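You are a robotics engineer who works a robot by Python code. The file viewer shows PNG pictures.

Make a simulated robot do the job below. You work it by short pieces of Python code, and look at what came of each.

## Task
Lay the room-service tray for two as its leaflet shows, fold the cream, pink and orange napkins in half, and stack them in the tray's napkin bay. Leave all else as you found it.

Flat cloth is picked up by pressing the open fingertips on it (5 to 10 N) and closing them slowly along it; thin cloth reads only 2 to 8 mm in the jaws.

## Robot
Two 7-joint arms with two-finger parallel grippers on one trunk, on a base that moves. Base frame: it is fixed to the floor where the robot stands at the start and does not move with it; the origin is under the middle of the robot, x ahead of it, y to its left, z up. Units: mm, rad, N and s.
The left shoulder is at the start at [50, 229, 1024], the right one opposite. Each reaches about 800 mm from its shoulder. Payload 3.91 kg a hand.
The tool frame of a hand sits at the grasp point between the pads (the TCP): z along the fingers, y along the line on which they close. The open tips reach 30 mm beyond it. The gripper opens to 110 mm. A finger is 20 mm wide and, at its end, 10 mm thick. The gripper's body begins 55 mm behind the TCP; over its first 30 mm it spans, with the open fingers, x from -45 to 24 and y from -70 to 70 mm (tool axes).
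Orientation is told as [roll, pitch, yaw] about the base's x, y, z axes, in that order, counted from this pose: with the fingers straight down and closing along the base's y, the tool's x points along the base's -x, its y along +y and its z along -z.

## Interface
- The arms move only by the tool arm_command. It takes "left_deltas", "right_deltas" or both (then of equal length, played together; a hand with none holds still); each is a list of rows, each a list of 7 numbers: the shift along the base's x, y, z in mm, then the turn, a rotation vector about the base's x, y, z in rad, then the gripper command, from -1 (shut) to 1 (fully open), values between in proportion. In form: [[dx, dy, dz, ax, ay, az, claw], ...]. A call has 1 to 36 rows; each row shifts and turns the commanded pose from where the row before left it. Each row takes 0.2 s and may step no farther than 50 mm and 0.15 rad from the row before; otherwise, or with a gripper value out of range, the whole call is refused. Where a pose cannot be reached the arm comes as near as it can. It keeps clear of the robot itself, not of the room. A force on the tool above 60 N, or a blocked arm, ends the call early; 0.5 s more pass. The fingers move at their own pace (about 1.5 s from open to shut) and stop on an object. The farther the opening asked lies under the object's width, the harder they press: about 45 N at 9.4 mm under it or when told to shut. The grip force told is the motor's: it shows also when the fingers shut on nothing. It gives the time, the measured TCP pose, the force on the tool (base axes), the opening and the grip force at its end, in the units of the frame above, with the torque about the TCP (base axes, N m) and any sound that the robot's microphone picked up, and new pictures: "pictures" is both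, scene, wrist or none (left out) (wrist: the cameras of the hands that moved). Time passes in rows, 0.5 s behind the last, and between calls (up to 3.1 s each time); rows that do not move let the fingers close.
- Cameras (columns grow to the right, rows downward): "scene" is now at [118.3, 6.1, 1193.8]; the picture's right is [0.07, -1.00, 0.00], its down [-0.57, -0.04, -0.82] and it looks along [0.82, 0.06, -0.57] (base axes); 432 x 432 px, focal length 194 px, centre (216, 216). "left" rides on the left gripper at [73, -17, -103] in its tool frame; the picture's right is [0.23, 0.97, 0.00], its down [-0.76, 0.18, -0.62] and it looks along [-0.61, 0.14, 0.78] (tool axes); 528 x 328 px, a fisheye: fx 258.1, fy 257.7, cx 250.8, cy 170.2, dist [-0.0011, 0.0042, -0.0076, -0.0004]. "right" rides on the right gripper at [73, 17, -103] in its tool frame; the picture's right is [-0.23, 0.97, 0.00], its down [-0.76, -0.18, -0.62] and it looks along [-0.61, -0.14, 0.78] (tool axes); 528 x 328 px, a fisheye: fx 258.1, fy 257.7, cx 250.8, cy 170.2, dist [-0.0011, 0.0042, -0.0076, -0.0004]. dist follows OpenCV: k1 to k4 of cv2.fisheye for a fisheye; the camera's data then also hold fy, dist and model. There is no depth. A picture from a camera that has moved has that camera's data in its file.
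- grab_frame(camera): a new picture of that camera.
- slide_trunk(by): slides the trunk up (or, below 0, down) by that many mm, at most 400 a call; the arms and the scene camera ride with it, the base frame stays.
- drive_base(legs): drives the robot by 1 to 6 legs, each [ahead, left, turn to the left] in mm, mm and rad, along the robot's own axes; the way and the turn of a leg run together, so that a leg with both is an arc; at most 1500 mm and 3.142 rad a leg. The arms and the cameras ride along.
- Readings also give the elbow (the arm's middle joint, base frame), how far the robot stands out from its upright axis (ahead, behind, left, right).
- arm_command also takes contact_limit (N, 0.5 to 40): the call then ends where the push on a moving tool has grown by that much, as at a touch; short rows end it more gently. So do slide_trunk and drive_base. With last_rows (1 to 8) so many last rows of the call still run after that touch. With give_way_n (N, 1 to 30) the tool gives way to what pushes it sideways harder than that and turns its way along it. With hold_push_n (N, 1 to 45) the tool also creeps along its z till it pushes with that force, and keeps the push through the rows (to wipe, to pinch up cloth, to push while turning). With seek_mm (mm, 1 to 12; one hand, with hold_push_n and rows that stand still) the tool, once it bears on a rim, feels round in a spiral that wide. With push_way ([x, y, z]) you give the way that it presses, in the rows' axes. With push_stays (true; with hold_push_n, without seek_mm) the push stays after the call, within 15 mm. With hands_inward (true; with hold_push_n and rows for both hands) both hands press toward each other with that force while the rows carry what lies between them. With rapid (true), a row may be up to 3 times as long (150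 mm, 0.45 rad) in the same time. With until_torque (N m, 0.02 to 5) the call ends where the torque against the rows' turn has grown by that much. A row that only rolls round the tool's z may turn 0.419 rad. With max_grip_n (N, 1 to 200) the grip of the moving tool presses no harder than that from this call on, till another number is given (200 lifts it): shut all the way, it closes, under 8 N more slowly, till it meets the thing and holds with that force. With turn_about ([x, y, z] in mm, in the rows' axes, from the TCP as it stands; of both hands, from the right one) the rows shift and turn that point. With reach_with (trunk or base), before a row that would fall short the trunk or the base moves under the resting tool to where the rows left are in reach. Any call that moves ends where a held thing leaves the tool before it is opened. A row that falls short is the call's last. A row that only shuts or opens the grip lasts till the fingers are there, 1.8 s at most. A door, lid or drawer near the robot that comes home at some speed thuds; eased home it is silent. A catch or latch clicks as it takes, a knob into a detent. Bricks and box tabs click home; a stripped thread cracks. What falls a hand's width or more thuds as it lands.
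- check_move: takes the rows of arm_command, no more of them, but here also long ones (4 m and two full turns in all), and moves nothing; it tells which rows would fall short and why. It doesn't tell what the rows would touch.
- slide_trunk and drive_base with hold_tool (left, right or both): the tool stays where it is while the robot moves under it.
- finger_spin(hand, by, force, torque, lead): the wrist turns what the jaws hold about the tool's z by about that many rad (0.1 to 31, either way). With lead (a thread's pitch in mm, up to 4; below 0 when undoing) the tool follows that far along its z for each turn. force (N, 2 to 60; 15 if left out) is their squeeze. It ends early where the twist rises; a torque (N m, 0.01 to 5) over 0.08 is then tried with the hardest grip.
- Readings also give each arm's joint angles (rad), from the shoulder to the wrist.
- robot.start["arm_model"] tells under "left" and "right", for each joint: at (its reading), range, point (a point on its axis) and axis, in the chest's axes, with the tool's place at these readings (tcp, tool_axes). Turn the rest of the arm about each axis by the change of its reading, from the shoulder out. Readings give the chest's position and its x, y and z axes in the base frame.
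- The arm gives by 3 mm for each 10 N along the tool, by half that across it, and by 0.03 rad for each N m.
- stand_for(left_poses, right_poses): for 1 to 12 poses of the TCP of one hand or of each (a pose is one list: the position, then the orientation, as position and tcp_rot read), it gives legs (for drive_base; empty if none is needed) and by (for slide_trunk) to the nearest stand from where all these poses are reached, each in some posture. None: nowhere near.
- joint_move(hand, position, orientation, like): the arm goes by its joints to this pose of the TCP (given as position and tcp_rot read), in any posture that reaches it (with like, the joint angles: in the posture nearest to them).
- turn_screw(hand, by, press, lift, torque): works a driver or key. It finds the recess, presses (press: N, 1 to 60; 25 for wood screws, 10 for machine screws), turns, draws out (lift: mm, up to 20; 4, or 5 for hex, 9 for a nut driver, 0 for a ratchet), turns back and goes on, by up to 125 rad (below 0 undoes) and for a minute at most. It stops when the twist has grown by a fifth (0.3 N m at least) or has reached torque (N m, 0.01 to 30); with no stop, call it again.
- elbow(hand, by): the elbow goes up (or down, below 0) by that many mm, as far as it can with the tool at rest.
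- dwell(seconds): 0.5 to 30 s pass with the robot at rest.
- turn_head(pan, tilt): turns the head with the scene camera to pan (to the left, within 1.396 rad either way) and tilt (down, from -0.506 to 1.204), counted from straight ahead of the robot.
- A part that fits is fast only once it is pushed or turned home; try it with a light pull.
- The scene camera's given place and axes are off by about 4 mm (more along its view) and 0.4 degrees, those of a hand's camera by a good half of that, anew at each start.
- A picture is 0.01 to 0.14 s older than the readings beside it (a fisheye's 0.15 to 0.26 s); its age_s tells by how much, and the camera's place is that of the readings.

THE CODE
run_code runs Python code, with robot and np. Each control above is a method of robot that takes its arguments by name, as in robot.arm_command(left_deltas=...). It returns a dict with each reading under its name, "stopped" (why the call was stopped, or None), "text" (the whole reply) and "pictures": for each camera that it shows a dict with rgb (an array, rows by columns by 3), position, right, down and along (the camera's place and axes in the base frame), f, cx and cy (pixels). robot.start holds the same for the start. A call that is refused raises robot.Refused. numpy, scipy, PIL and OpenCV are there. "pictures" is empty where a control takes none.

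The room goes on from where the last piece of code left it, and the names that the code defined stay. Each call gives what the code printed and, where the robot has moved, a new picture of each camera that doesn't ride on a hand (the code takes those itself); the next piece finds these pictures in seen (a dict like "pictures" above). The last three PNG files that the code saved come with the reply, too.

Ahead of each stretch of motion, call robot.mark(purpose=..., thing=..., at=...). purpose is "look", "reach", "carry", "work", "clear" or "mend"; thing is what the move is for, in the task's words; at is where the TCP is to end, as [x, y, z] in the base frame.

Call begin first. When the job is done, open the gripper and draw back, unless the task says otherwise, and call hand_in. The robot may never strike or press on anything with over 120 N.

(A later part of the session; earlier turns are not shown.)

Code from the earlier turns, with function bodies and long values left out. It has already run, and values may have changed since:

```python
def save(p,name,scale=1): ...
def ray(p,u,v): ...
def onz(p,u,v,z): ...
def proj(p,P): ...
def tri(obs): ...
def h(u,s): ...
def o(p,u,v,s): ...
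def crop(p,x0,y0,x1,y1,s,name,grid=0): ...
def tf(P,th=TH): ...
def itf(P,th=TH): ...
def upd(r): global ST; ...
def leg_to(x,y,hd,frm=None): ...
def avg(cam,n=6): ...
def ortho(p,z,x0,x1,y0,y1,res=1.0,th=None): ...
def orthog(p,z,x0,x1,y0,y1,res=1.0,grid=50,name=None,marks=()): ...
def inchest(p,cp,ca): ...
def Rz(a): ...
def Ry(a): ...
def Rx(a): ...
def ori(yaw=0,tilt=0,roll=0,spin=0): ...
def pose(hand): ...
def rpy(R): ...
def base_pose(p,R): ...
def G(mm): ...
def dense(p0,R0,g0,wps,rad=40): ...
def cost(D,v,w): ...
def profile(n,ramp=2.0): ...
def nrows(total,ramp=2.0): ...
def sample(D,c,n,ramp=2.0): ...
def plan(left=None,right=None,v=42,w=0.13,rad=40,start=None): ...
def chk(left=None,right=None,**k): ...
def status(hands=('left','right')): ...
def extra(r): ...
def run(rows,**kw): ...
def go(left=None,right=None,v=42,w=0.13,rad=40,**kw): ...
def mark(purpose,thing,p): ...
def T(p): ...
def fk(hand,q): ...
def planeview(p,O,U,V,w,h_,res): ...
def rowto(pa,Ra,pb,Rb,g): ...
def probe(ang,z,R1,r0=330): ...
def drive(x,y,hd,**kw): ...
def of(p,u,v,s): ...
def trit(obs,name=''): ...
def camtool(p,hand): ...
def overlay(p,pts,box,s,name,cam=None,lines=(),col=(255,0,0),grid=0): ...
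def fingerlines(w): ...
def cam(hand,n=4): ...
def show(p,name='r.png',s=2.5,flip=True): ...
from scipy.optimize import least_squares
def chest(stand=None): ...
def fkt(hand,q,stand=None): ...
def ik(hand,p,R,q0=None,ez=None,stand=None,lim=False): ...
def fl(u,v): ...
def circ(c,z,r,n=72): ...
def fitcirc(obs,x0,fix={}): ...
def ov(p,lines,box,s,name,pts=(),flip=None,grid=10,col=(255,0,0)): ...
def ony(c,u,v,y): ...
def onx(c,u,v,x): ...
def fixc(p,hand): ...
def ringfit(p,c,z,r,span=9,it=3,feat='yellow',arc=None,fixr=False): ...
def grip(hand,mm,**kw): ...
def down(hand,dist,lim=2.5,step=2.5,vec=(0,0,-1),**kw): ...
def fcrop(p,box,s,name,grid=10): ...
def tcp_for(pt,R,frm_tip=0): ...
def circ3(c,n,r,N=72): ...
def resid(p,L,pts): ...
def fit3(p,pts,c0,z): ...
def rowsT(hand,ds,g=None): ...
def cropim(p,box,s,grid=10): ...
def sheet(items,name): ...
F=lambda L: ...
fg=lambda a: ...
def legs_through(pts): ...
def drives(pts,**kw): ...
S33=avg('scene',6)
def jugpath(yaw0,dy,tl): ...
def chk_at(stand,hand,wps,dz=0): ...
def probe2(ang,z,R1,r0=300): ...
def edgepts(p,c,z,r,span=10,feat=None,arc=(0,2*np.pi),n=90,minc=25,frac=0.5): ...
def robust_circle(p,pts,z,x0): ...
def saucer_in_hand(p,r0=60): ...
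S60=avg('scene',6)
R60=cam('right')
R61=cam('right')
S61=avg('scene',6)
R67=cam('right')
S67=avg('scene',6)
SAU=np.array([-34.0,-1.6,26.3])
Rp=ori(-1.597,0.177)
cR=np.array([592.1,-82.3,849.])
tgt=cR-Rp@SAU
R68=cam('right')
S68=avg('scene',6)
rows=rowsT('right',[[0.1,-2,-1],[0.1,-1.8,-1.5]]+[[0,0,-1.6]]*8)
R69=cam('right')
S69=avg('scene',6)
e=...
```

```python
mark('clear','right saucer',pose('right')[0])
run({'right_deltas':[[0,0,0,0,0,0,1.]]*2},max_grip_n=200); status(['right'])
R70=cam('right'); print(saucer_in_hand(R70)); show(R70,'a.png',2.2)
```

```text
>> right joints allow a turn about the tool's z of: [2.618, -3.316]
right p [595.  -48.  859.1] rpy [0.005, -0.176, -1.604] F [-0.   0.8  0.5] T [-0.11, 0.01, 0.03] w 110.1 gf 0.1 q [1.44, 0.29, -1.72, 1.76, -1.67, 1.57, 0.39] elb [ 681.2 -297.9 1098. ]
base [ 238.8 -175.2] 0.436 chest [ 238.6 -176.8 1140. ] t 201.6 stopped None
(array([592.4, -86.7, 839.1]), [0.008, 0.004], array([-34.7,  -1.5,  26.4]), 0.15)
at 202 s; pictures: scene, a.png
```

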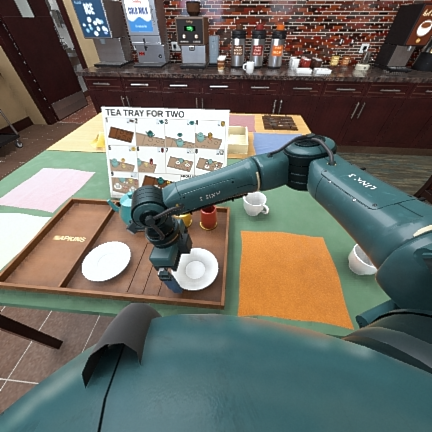

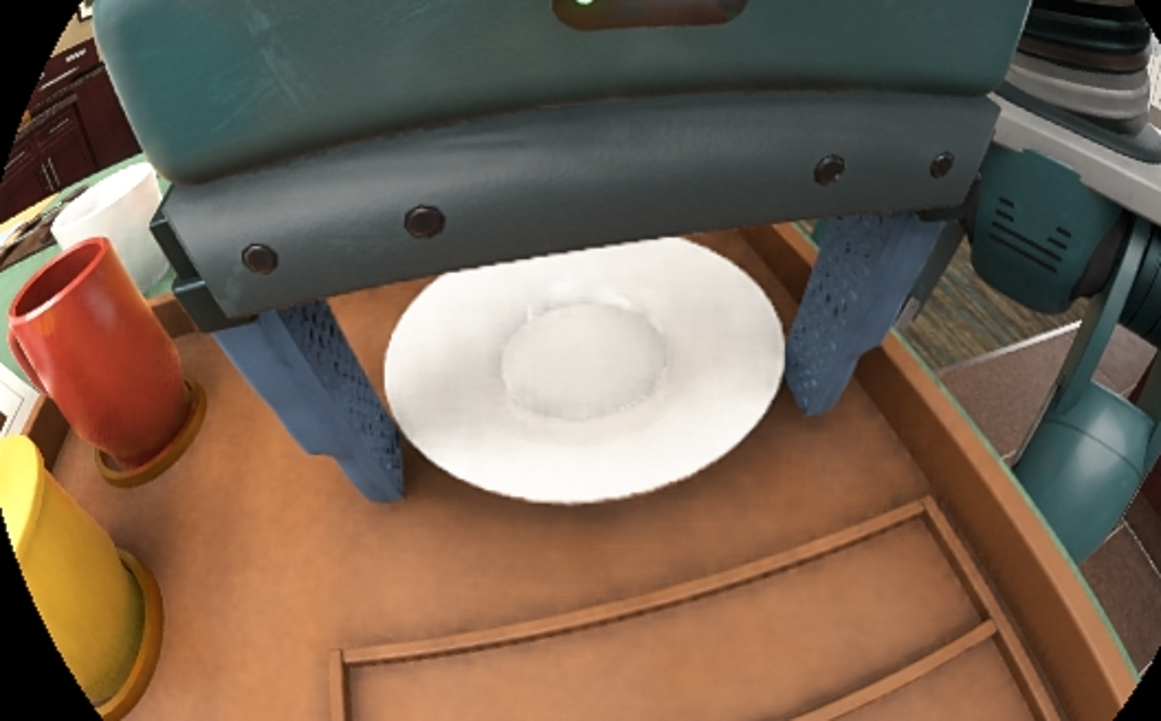

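```python
a=orthog(S60,886,770,900,-310,-180,res=0.3,grid=20); b=orthog(R60,878,770,900,-310,-180,res=0.3,grid=20); c=orthog(R67,880,770,900,-310,-180,res=0.3,grid=20)
sheet([a,b,c],'a.png')
a=orthog(S61,886,580,710,-600,-460,res=0.3,grid=20); b=orthog(R61,878,580,710,-600,-460,res=0.3,grid=20); c=orthog(S33,886,580,710,-600,-460,res=0.3,grid=20)
sheet([a,b,c],'b.png')
```

```text
at 202 s; pictures: a.png, b.png
```

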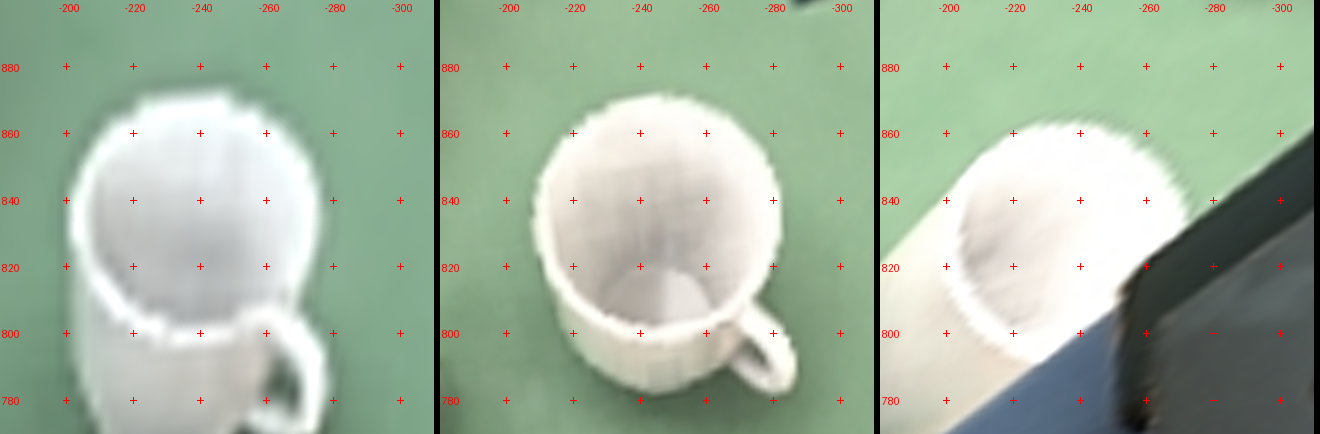

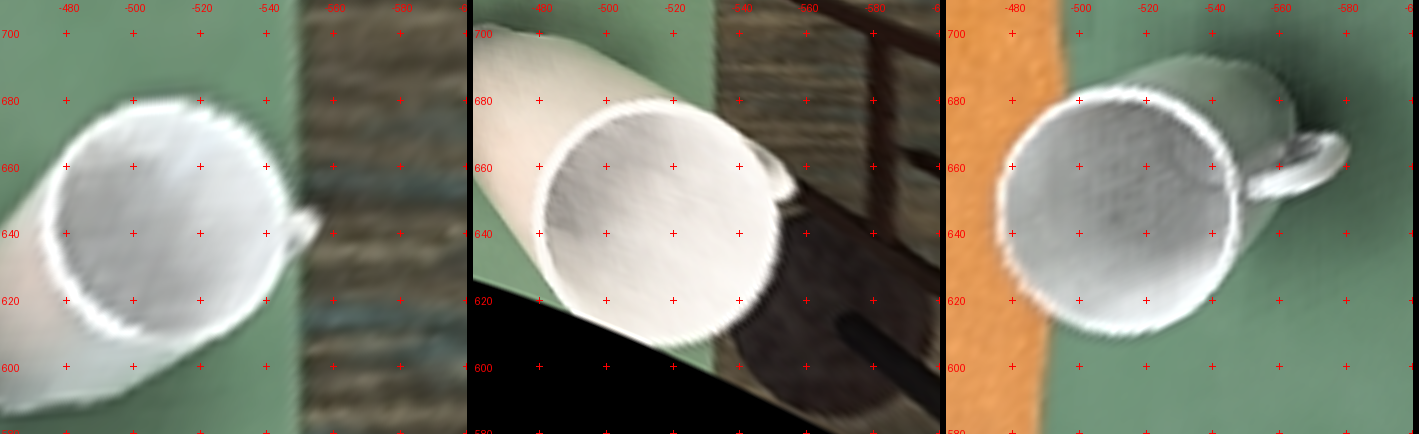

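```python
def gz(left=None,right=None,nz=1,v=42,w=0.13,rad=40,**kw):
    rows=plan(left,right,v,w,rad)
    for k in rows: rows[k]+= [[0,0,0,0,0,0,rows[k][-1][6]]]*nz
    r=run(rows,**kw); status([h_ for h_,x in(('left',left),('right',right)) if x]); return r
P,R=pose('right'); Rc=ori(-2.33,0)
hovA=np.array([835,-243,945.])
wr=[(P+[0,9,26],R,1.),(P+[10,0,115],ori(-1.7,0.12),1.),(hovA+[-25,20,25],ori(-2.2,0.02),G(100)),(hovA,Rc,G(100))]
print(chk(right=wr+[(hovA-[0,0,72],Rc,G(100)),(hovA+[0,0,60],Rc,G(100)),(np.array([593,156,990.]),ori(-2.36,0),G(100)),(np.array([593,156,885.]),ori(-2.36,0),G(100))]))
```

```text
(29, 'every row is in reach')
at 202 s; pictures: scene
```

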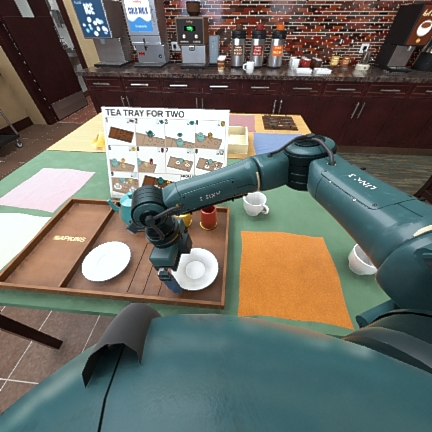

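```python
mark('reach','first cup',hovA)
gz(right=wr,rad=[12,50,25])
R71=cam('right'); show(R71,'a.png',2.2)
S71=avg('scene',6)
for z in (875,878,881):
    e=edgepts(R71,(835,-243),z,37,span=10); print(z,robust_circle(R71,e,z,[835,-243,37]))
for nm,c0 in(('L',(595,154)),('R',(594,-81))):
    e=edgepts(S71,c0,847,60,span=14); print(nm,robust_circle(S71,e,847,[*c0,60]))
orthog(R71,878,770,900,-310,-180,res=0.2,grid=20,name='b.png')
```

```text
>> right joints allow a turn about the tool's z of: [2.793, -3.142]
right p [ 834.4 -243.2  945.2] rpy [-0.003, 0.0, -2.327] F [-0.3  0.3  0.3] T [-0.05, -0.03, 0.02] w 100.0 gf 0.0 q [1.55, 0.93, -1.55, 1.52, -1.58, 1.57, 0.22] elb [ 663.3 -491.3 1135.9]
base [ 238.8 -175.2] 0.436 chest [ 238.7 -176.9 1139.9] t 204.7 stopped None
875 (array([ 834.5, -245.1,   37.5]), 88, 0.13)
878 (array([ 835.6, -244.3,   36.9]), 88, 0.13)
881 (array([ 836.6, -243.6,   36.2]), 89, 0.12)
L (array([596. , 153.9,  60. ]), 90, 0.47)
R (array([594. , -80.6,  60. ]), 90, 0.29)
at 205 s; pictures: scene, a.png, b.png
```

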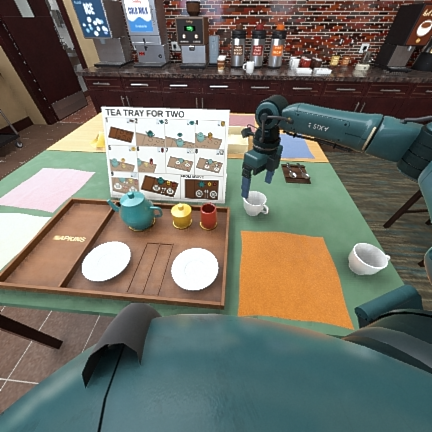

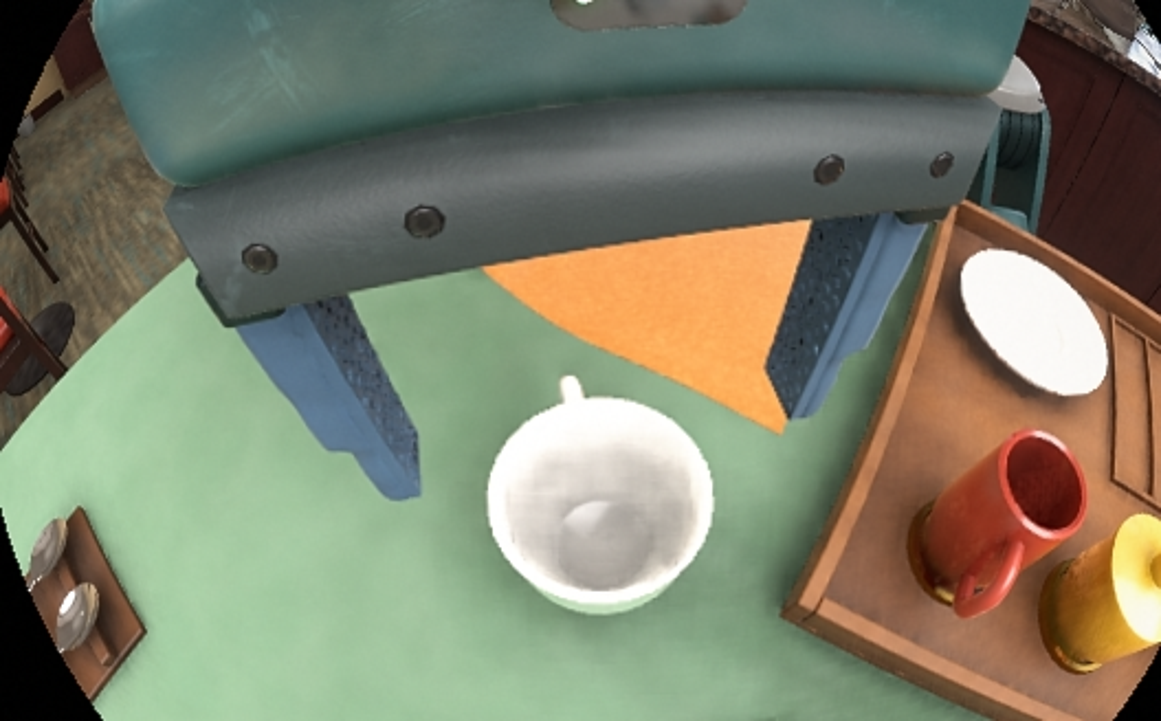

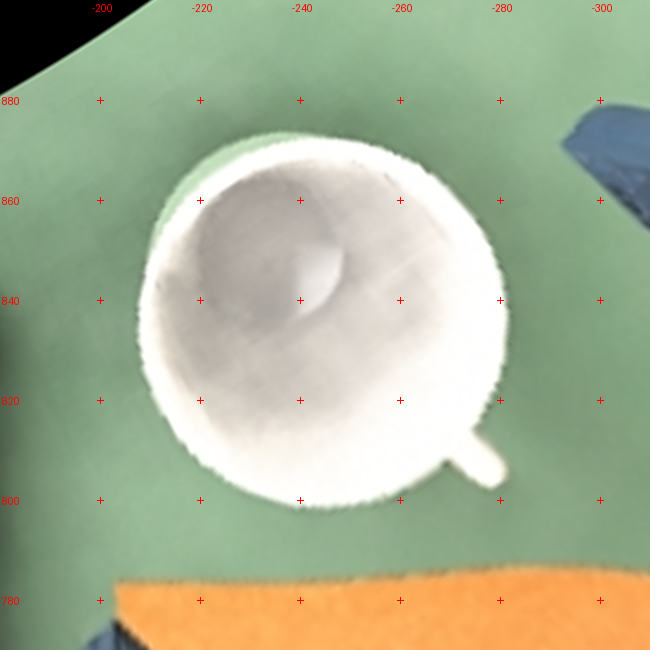

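```python
gA=np.array([836.8,-245.3,874.]); Rc=ori(-2.31,0)
mark('reach','first cup',gA)
gz(right=[(gA+[0,0,25],Rc,G(96)),(gA,Rc,G(90))],v=22,nz=0)
grip('right',None,max_grip_n=22)
R72=cam('right'); show(R72,'a.png',2.2)
def cup_in_hand(p,zt=-4,r0=36.9):
    P,R=p['pose']; c=P+R@np.array([0,0,zt]); e=edgepts(p,c,c[2],r0,span=9)
    def f(x): return resid(p,circ3(x[:3],[x[3],x[4],1],r0,720),e)
    s=least_squares(f,[c[0],c[1],c[2],1e-3,1e-3],x_scale=[1,1,1,.01,.01],loss='cauchy',f_scale=0.4)
    return s.x[:3],np.round(s.x[3:],3).tolist(),R.T@(s.x[:3]-P),float(np.median(np.abs(s.fun)).round(2)),len(e)
print(cup_in_hand(R72))
```

```text
>> right joints allow a turn about the tool's z of: [2.793, -3.142]
right p [ 837.1 -245.   873.7] rpy [-0.003, -0.002, -2.314] F [-0.1  0.5  0.2] T [-0.08, -0.0, 0.02] w 91.5 gf 0.0 q [1.42, 0.91, -1.59, 1.48, -1.65, 1.43, 0.18] elb [ 664.3 -487.2 1108. ]
base [ 238.8 -175.2] 0.436 chest [ 238.6 -176.9 1139.9] t 206.3 stopped None
  >> right joints allow a turn about the tool's z of: [2.793, -3.142]
right p [ 837.  -245.1  873.7] rpy [-0.003, -0.002, -2.314] F [-0.2  1.   0.2] T [-0.13, -0.04, 0.02] w 73.3 gf 20.2 q [1.42, 0.91, -1.59, 1.48, -1.65, 1.43, 0.19] elb [ 664.3 -487.2 1108. ]
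base [ 238.9 -175.2] 0.436 chest [ 238.6 -176.8 1139.9] t 207.7 stopped None
(array([ 836.7, -245.3,  875.5]), [0.031, 0.008], array([-0.4, -0.1, -1.8]), 0.27, 68)
at 208 s; pictures: scene, a.png
```

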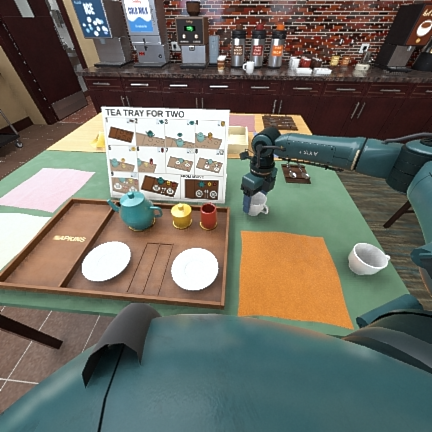

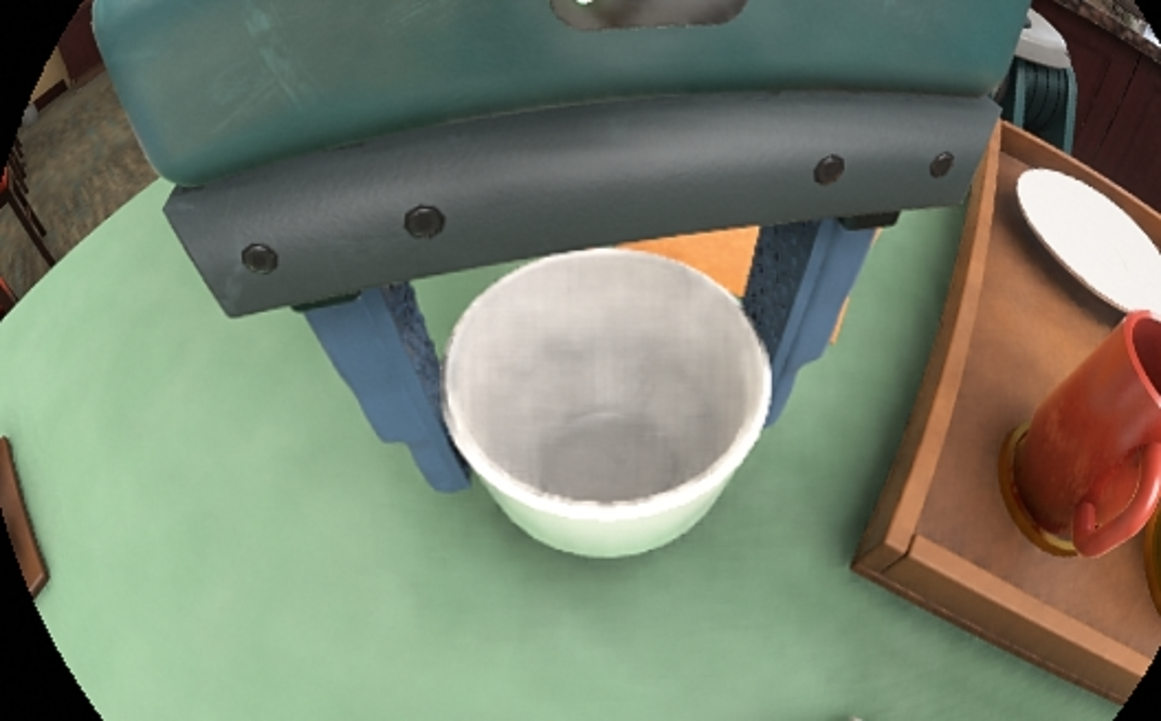

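```python
P,R=pose('right'); Rp=ori(-2.36,0)
hovL=np.array([593,154,960.])
wr=[(P+[0,0,40],R,-1),(np.array([770,-225,975.]),R,-1),(np.array([630,-40,985.]),Rp,-1),(hovL,Rp,-1)]
print(chk(right=wr))
mark('carry','first cup',[593,154,886])
gz(right=wr,v=38,rad=[20,50,60])
R73=cam('right'); show(R73,'a.png',2.2); print(cup_in_hand(R73))
S73=avg('scene',6)
for z in (836,839,842):
    e=edgepts(R73,(593,156),z,60,span=12,arc=(-1.0,2.6)); print(z,robust_circle(R73,e,z,[593,156,60]))
a=orthog(R73,839,510,680,70,240,res=0.3,grid=20); b=orthog(S73,968,510,680,70,240,res=0.3,grid=20); sheet([a,b],'b.png')
```

```text
(16, 'every row is in reach')
  >> right joints allow a turn about the tool's z of: [2.094, -3.84]
right p [593.5 154.5 960. ] rpy [0.003, 0.0, -2.358] F [-0.5  0.6 -1. ] T [-0.08, -0.05, 0.02] w 73.3 gf 20.3 q [1.59, -0.27, -1.57, 0.96, -1.55, 1.58, 0.89] elb [ 602.7 -145.3 1147. ]
base [ 238.8 -175.3] 0.436 chest [ 238.6 -176.8 1140.3] t 211.5 stopped None
(array([592.9, 154.3, 961.8]), [0.028, 0.014], array([-0.6, -0.2, -1.8]), 0.19, 66)
836 (array([593. , 154.2,  60.3]), 78, 0.11)
839 (array([593.9, 154.8,  59.5]), 78, 0.1)
842 (array([594.7, 155.3,  58.7]), 79, 0.1)
at 211 s; pictures: scene, a.png, b.png
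```

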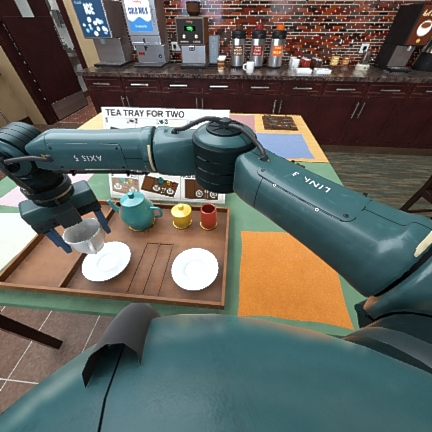

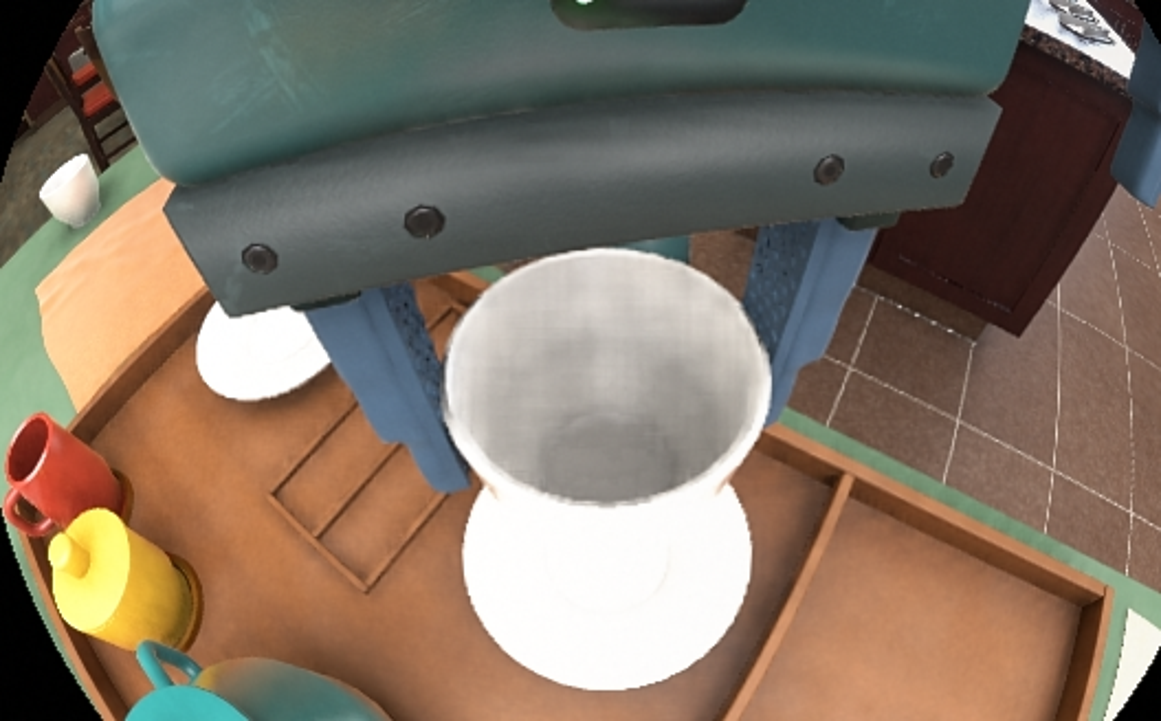

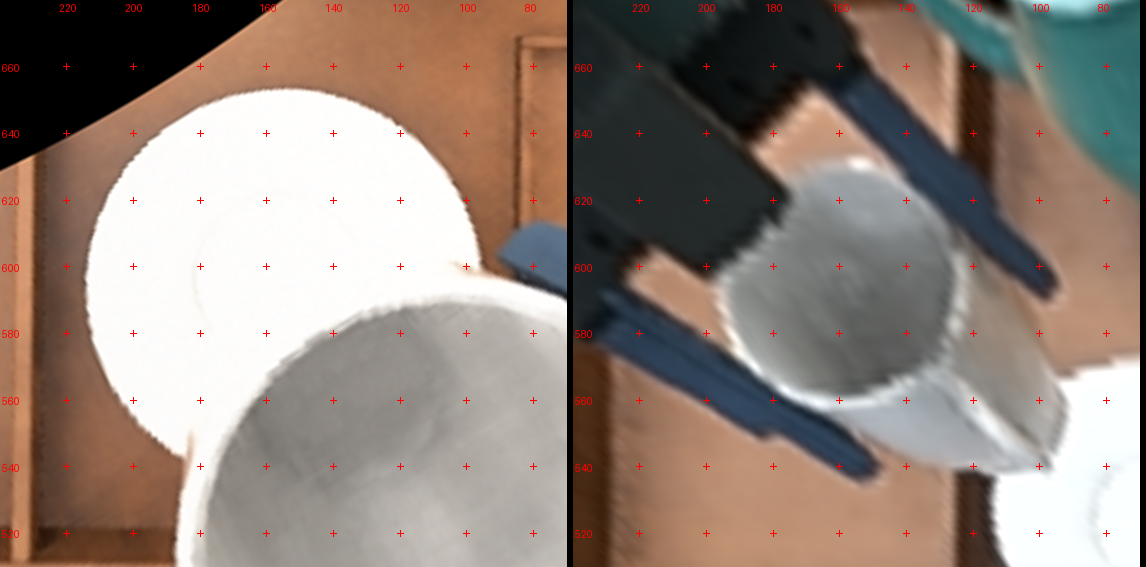

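```python
gz(right=[(np.array([594.2,154.3,899.]),Rp,-1)],v=22)
R74=cam('right'); show(R74,'a.png',2.2); print(cup_in_hand(R74))
S74=avg('scene',6)
for z in (836,839,842):
    e=edgepts(R74,(593,156),z,60,span=10,arc=(-0.6,2.2)); print(z,robust_circle(R74,e,z,[593,156,60]))
a=orthog(S74,847,510,680,70,240,res=0.3,grid=20,marks=[(596,153.9,60)]); b=orthog(S74,908,510,680,70,240,res=0.3,grid=20,marks=[(596,153.9,37)]); sheet([a,b],'b.png')
```

```text
>> right joints allow a turn about the tool's z of: [2.094, -3.84]
right p [594.2 153.8 898.7] rpy [-0.004, 0.005, -2.358] F [-0.3  0.4 -1. ] T [-0.05, -0.03, 0.02] w 73.3 gf 20.1 q [1.49, -0.27, -1.64, 0.95, -1.61, 1.48, 0.88] elb [ 602.1 -146.5 1115. ]
base [ 238.8 -175.2] 0.436 chest [ 238.7 -176.8 1140.3] t 212.8 stopped None
(array([593.7, 153.8, 900.6]), [0.024, 0.002], array([-0.4, -0.3, -1.9]), 0.16, 64)
836 (array([593.7, 149.1,  59.9]), 90, 0.07)
839 (array([594.8, 149.9,  58.9]), 90, 0.07)
842 (array([595.9, 150.6,  57.8]), 90, 0.07)
at 213 s; pictures: scene, a.png, b.png
```

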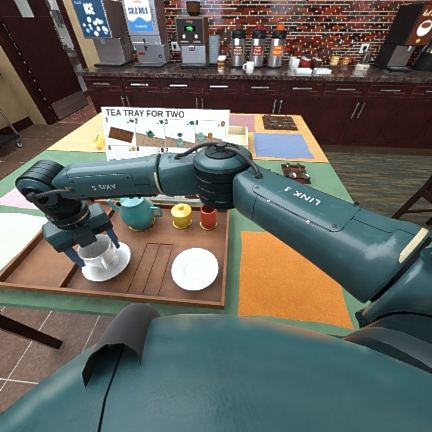

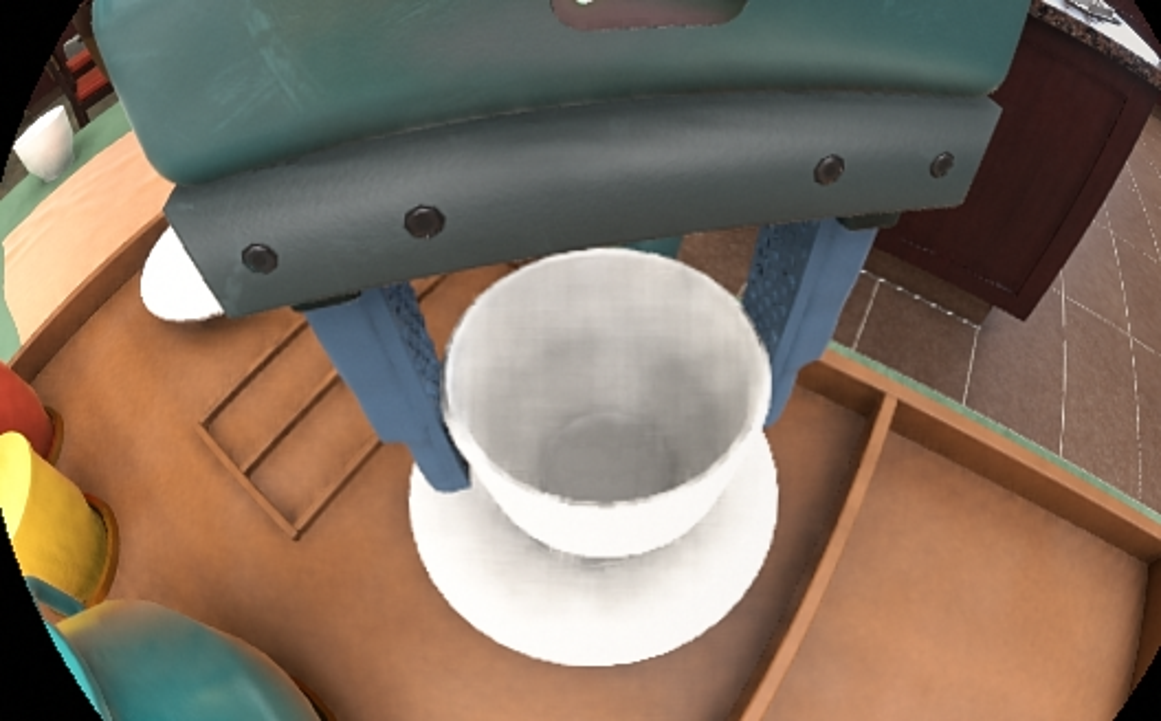

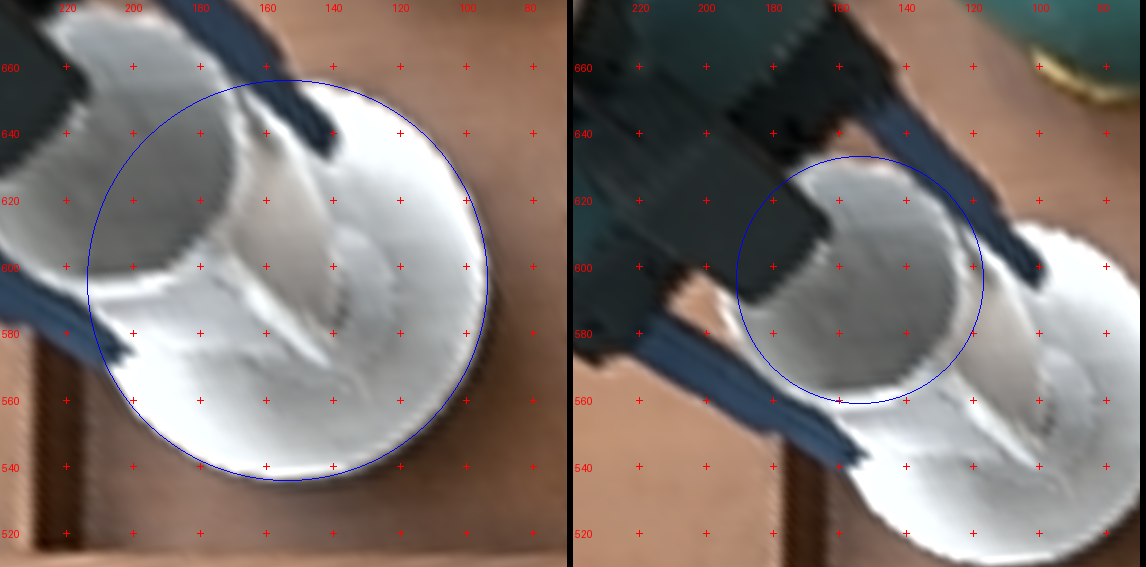

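```python
rows=rowsT('right',[[0,-2.5,-1.5],[0,-2.2,-2]]+[[0,0,-1.8]]*10)
r=run(rows,contact_limit=2.2); status(['right'])
R75=cam('right'); print(cup_in_hand(R75)); show(R75,'a.png',2.2)
for z in (833,836,839):
    e=edgepts(R75,(593,150),z,60,span=10,arc=(-0.5,2.1)); print(z,robust_circle(R75,e,z,[593,156,60]))
```

```text
>> right joints allow a turn about the tool's z of: [2.094, -3.84]
  >> stopped in row 9 (right hand): the force on the tool changed by as much as was asked; the commanded pose now lies on the row's line, as far along as the tool got
STOPPED stopped in row 9 (right hand): the force on the tool changed by as much as was asked; the commanded pose now lies on the row's line, as far along as the tool got
right p [594.  149.1 886.6] rpy [-0.004, 0.003, -2.358] F [-0.3  1.2  0.6] T [-0.16, -0.02, 0.02] w 73.3 gf 20.3 q [1.47, -0.26, -1.66, 0.98, -1.62, 1.46, 0.89] elb [ 605.6 -150.3 1107.9]
base [ 238.8 -175.2] 0.436 chest [ 238.6 -176.9 1140.3] t 215.2 stopped stopped in row 9 (right hand): the force on the tool changed by as much as was asked; the commanded pose now lies on the row's line, as far along as the tool got
(array([593.6, 149. , 888.4]), [0.027, 0.007], array([-0.3, -0.2, -1.8]), 0.22, 65)
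833 (array([592. , 148. ,  61.7]), 90, 0.06)
836 (array([593.2, 148.8,  60.5]), 90, 0.07)
839 (array([594.4, 149.5,  59.4]), 90, 0.05)
at 215 s; pictures: scene, a.png
```

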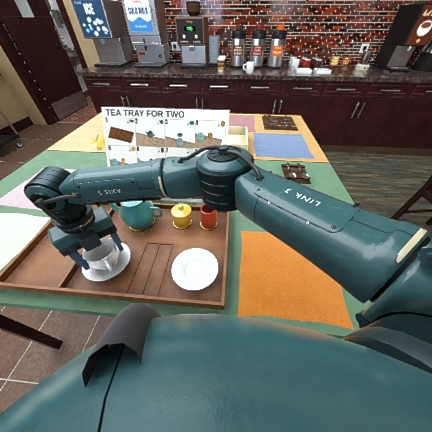

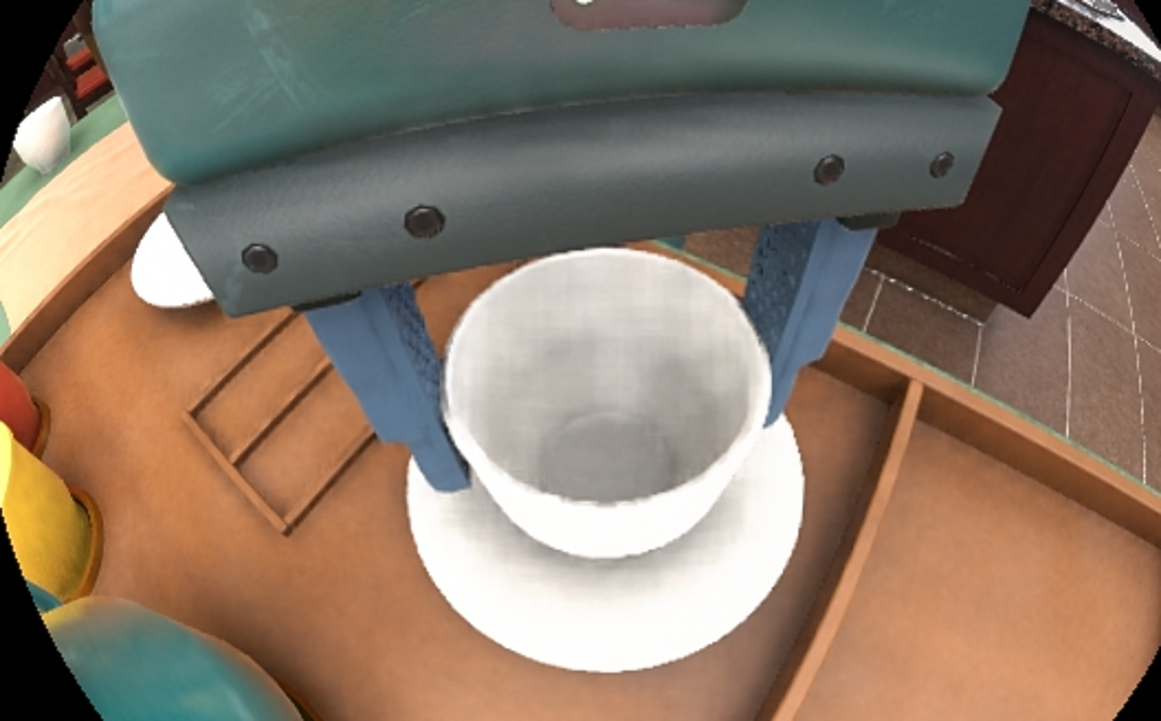

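```python
mark('clear','first cup',pose('right')[0])
run({'right_deltas':[[0,0,0,0,0,0,G(92)]]*2},max_grip_n=200); status(['right'])
R76=cam('right'); print(cup_in_hand(R76))
P,R=pose('right'); RB_=ori(-1.52,0); hovB=np.array([644,-515,935.])
wr=[(P+[0,0,45],R,G(96)),(P+[15,-70,95],R,G(100)),(hovB+[0,50,40],ori(-1.6,0),G(100)),(hovB,RB_,G(100))]
print(chk(right=wr))
print(chk(right=wr+[(hovB-[0,0,62],RB_,G(100)),(hovB+[0,20,30],RB_,G(100)),(np.array([593,-84,950.]),ori(-2.36,0),G(100)),(np.array([593,-84,885.]),ori(-2.36,0),G(100))]))
```

```text
>> right joints allow a turn about the tool's z of: [2.094, -3.84]
right p [594.  149.1 886.5] rpy [-0.004, 0.003, -2.358] F [-0.2  0.9  0.6] T [-0.13, -0.03, 0.02] w 92.2 gf 0.0 q [1.47, -0.26, -1.66, 0.98, -1.62, 1.46, 0.89] elb [ 605.6 -150.3 1107.9]
base [ 238.8 -175.2] 0.436 chest [ 238.7 -176.8 1140.3] t 215.9 stopped None
(array([593.7, 149.4, 888.8]), [0.018, 0.004], array([ 0. , -0.4, -2.3]), 0.15, 64)
(20, 'every row is in reach')
(34, 'every row is in reach')
at 216 s; pictures: scene
```

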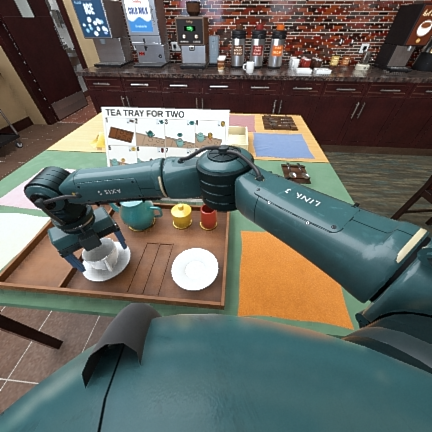

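```python
mark('reach','second cup',hovB)
gz(right=wr,rad=[15,50,35],nz=2)
R77=cam('right'); show(R77,'a.png',2.2)
for z in (875,878,881):
    e=edgepts(R77,(644,-515),z,37,span=10); print(z,robust_circle(R77,e,z,[644,-515,37]))
orthog(R77,878,580,710,-590,-460,res=0.2,grid=20,name='b.png')
```

```text
>> right joints allow a turn about the tool's z of: [4.014, -1.92]
right p [ 644.1 -515.2  934.3] rpy [0.0, 0.001, -1.524] F [-0.3  1.1  0.7] T [-0.14, -0.04, 0.02] w 99.2 gf 0.1 q [1.55, 2.05, -1.61, 2.23, -1.6, 1.51, -1.0] elb [ 388.8 -673.3 1142. ]
base [ 238.8 -175.2] 0.436 chest [ 238.5 -176.7 1139.2] t 220.4 stopped None
875 (array([ 642.4, -518.1,   37.7]), 88, 0.13)
878 (array([ 642.7, -516.7,   37. ]), 88, 0.14)
881 (array([ 642.9, -515.3,   36.3]), 87, 0.12)
at 220 s; pictures: scene, a.png, b.png
```

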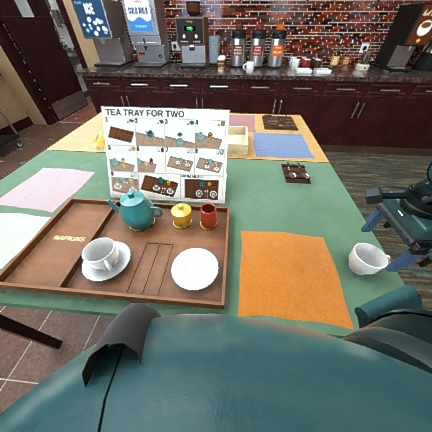

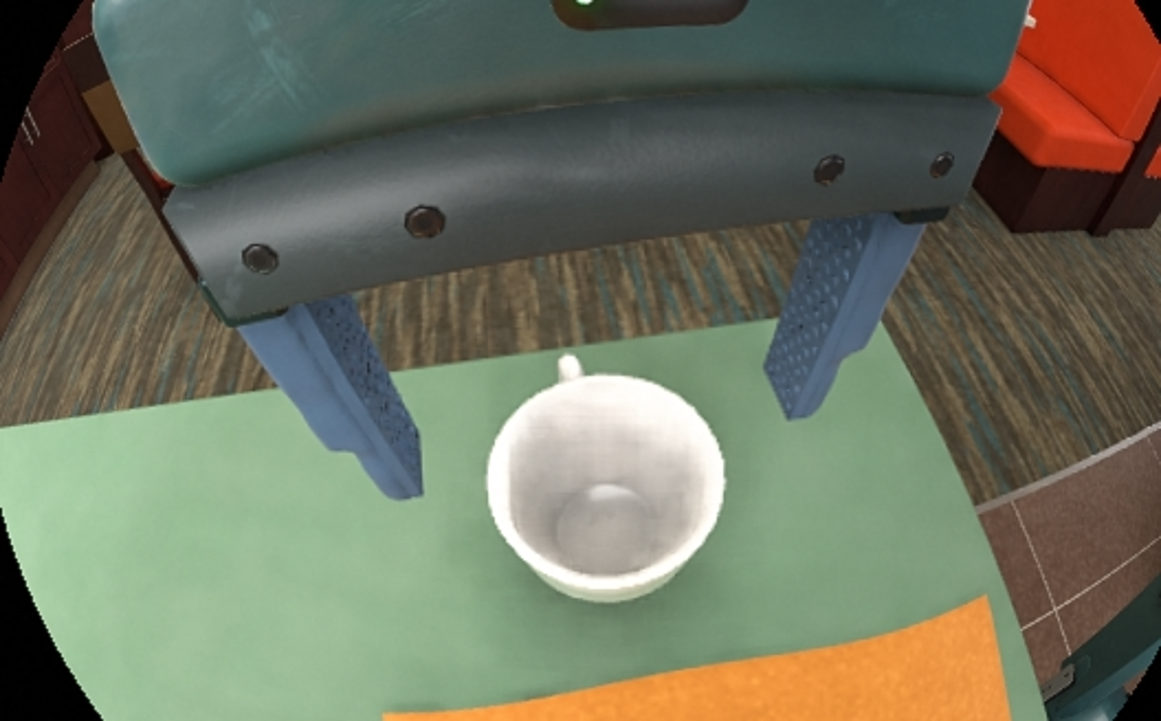

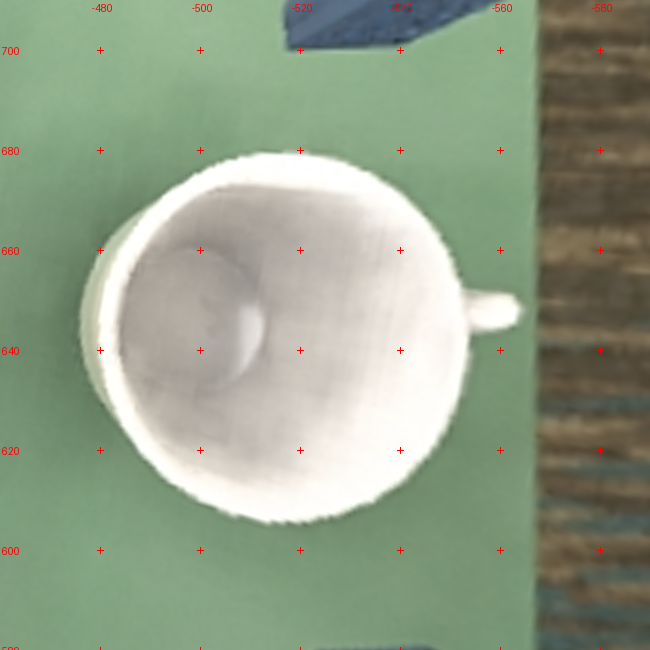

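```python
gB=np.array([643.2,-516.7,874.]); RB_=ori(-1.47,0)
mark('reach','second cup',gB)
gz(right=[(gB+[0,0,25],RB_,G(96)),(gB,RB_,G(90))],v=22,nz=0)
grip('right',None,max_grip_n=22)
R78=cam('right'); show(R78,'a.png',2.2); print(cup_in_hand(R78))
```

```text
>> right joints allow a turn about the tool's z of: [4.014, -1.92]
right p [ 642.9 -516.2  874.6] rpy [0.004, 0.0, -1.467] F [-0.4  0.5  0.1] T [-0.06, -0.06, 0.02] w 91.7 gf 0.0 q [1.51, 2.02, -1.81, 2.2, -1.73, 1.31, -1.03] elb [ 398.3 -672.4 1144. ]
base [ 238.8 -175.2] 0.436 chest [ 238.3 -176.7 1141. ] t 221.8 stopped None
  >> right joints allow a turn about the tool's z of: [4.014, -1.92]
right p [ 643.1 -516.2  874.5] rpy [0.004, 0.0, -1.467] F [-0.   0.8  0.3] T [-0.1, -0.0, 0.02] w 73.3 gf 20.0 q [1.5, 2.01, -1.81, 2.2, -1.73, 1.31, -1.03] elb [ 399.1 -673.  1143.8]
base [ 238.8 -175.2] 0.436 chest [ 238.4 -176.8 1141. ] t 223.2 stopped None
(array([ 642. , -516.7,  877.9]), [0.003, 0.022], array([-0.4, -1.1, -3.4]), 0.36, 69)
at 223 s; pictures: scene, a.png
```

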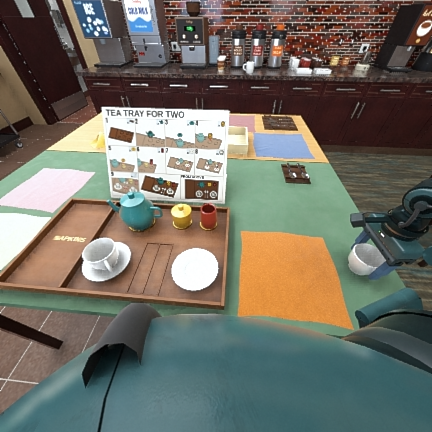

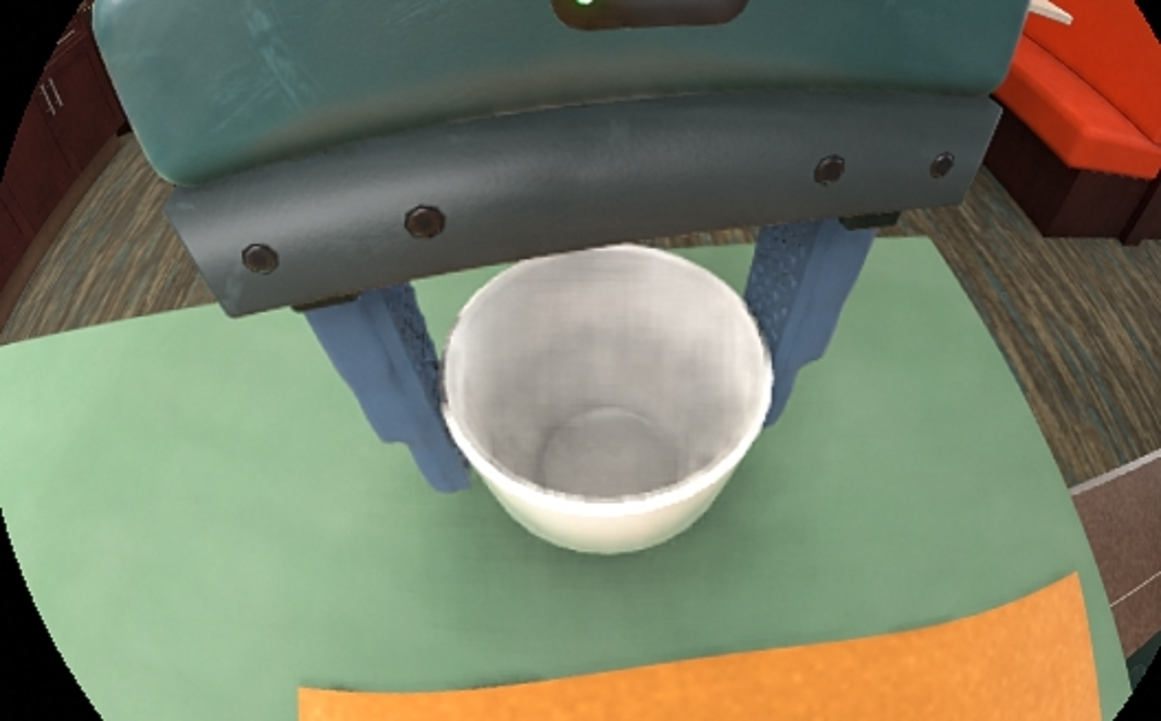

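```python
P,R=pose('right'); Rp=ori(-2.36,0)
wr=[(P+[0,10,55],R,-1),(np.array([630,-400,950.]),ori(-1.7,0),-1),(np.array([593,-95,955.]),Rp,-1),(np.array([593,-84,903.]),Rp,-1)]
print(chk(right=wr))
mark('carry','second cup',[593,-84,886])
gz(right=wr,v=38,rad=[25,50,30],nz=2)
R79=cam('right'); show(R79,'a.png',2.2); print(cup_in_hand(R79))
S79=avg('scene',6)
for z in (836,839,842):
    e=edgepts(R79,(593,-84),z,60,span=10,arc=(-0.6,2.2)); print(z,robust_circle(R79,e,z,[593,-84,60]))
a=orthog(S79,847,510,680,-165,5,res=0.3,grid=20,marks=[(594,-80.6,60)]); b=orthog(S79,913,510,680,-165,5,res=0.3,grid=20,marks=[(594,-80.6,37)]); sheet([a,b],'b.png')
```

```text
(15, 'every row is in reach')
  >> right joints allow a turn about the tool's z of: [1.745, -4.189]
right p [592.1 -83.9 902.9] rpy [-0.002, -0.002, -2.354] F [ 0.1  0.8 -0.9] T [-0.11, 0.01, 0.02] w 73.3 gf 19.8 q [1.49, 0.51, -1.66, 2.04, -1.69, 1.49, 1.18] elb [ 690.8 -366.9 1119.2]
base [ 238.8 -175.2] 0.436 chest [ 238.7 -176.7 1143. ] t 226.9 stopped None
(array([591.5, -84.2, 906.2]), [0.034, 0.005], array([-0.7, -0.2, -3.3]), 0.3, 67)
836 (array([590.6, -84.8,  60.7]), 90, 0.07)
839 (array([591.7, -84.1,  59.7]), 90, 0.06)
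842 (array([592.8, -83.4,  58.6]), 90, 0.06)
at 227 s; pictures: scene, a.png, b.png
```

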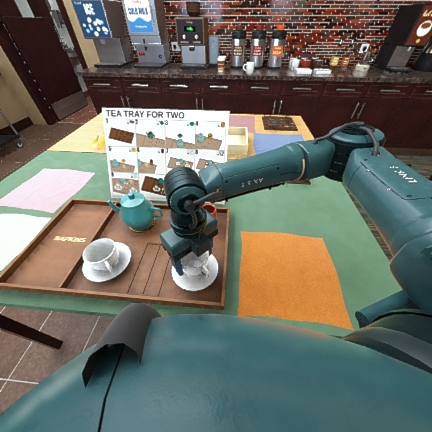

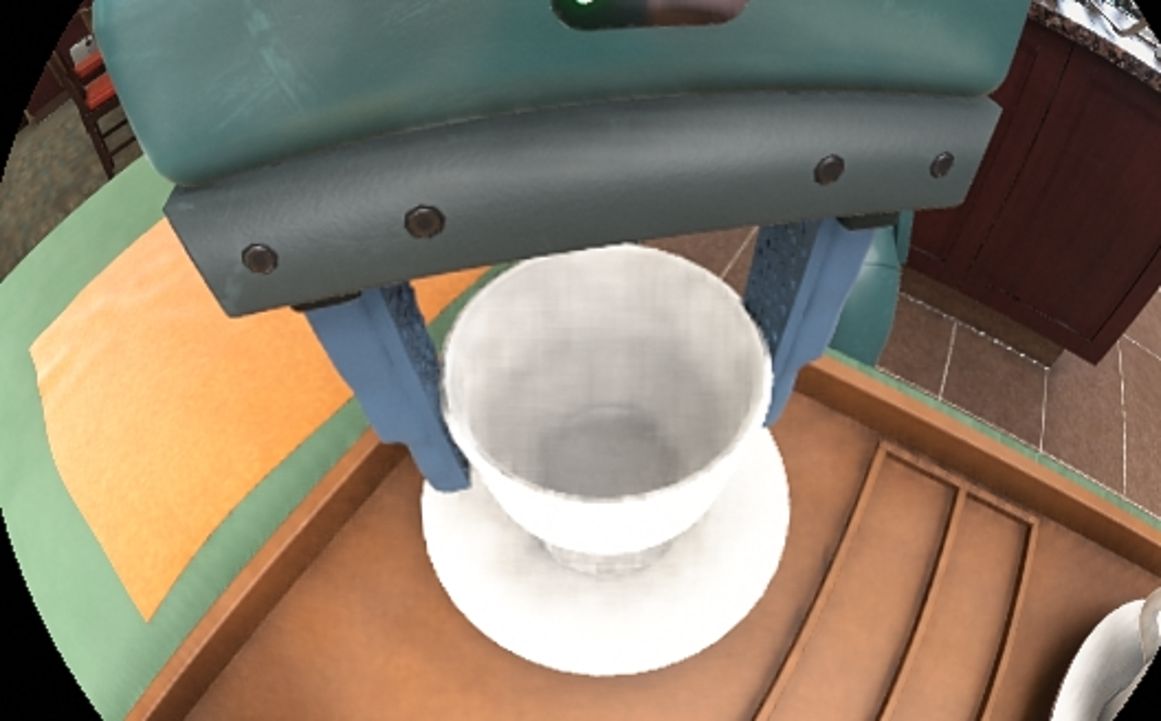

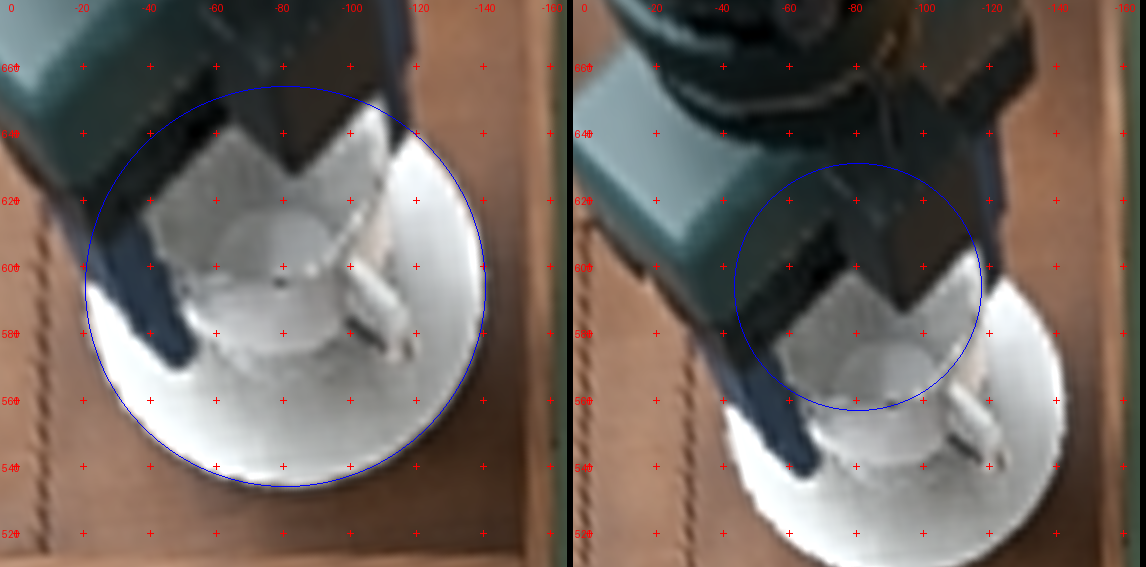

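```python
rows=rowsT('right',[[0,0,-4.5],[0,0,-4],[0,0,-3]]+[[0,0,-1.8]]*8)
r=run(rows,contact_limit=2.2); status(['right'])
R80=cam('right'); print(cup_in_hand(R80))
for z in (836,839):
    e=edgepts(R80,(592,-84),z,60,span=10,arc=(-0.5,2.1)); print(z,robust_circle(R80,e,z,[593,-84,60]))
```

```text
>> right joints allow a turn about the tool's z of: [1.92, -4.189]
  >> stopped in row 8 (right hand): the force on the tool changed by as much as was asked; the commanded pose now lies on the row's line, as far along as the tool got
STOPPED stopped in row 8 (right hand): the force on the tool changed by as much as was asked; the commanded pose now lies on the row's line, as far along as the tool got
right p [592.5 -83.5 886.3] rpy [-0.002, 0.0, -2.363] F [-0.4  0.2  0.6] T [-0.08, -0.08, 0.02] w 73.3 gf 19.6 q [1.46, 0.51, -1.68, 2.03, -1.73, 1.47, 1.19] elb [ 689.8 -366.4 1110.2]
base [ 238.9 -175.2] 0.436 chest [ 238.5 -176.7 1143. ] t 229.0 stopped stopped in row 8 (right hand): the force on the tool changed by as much as was asked; the commanded pose now lies on the row's line, as far along as the tool got
(array([591.9, -84.1, 889.7]), [0.027, 0.001], array([-0.8,  0. , -3.4]), 0.27, 65)
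836 (array([590.4, -85.5,  61. ]), 90, 0.06)
839 (array([591.6, -84.7,  59.8]), 90, 0.06)
at 229 s; pictures: scene
```

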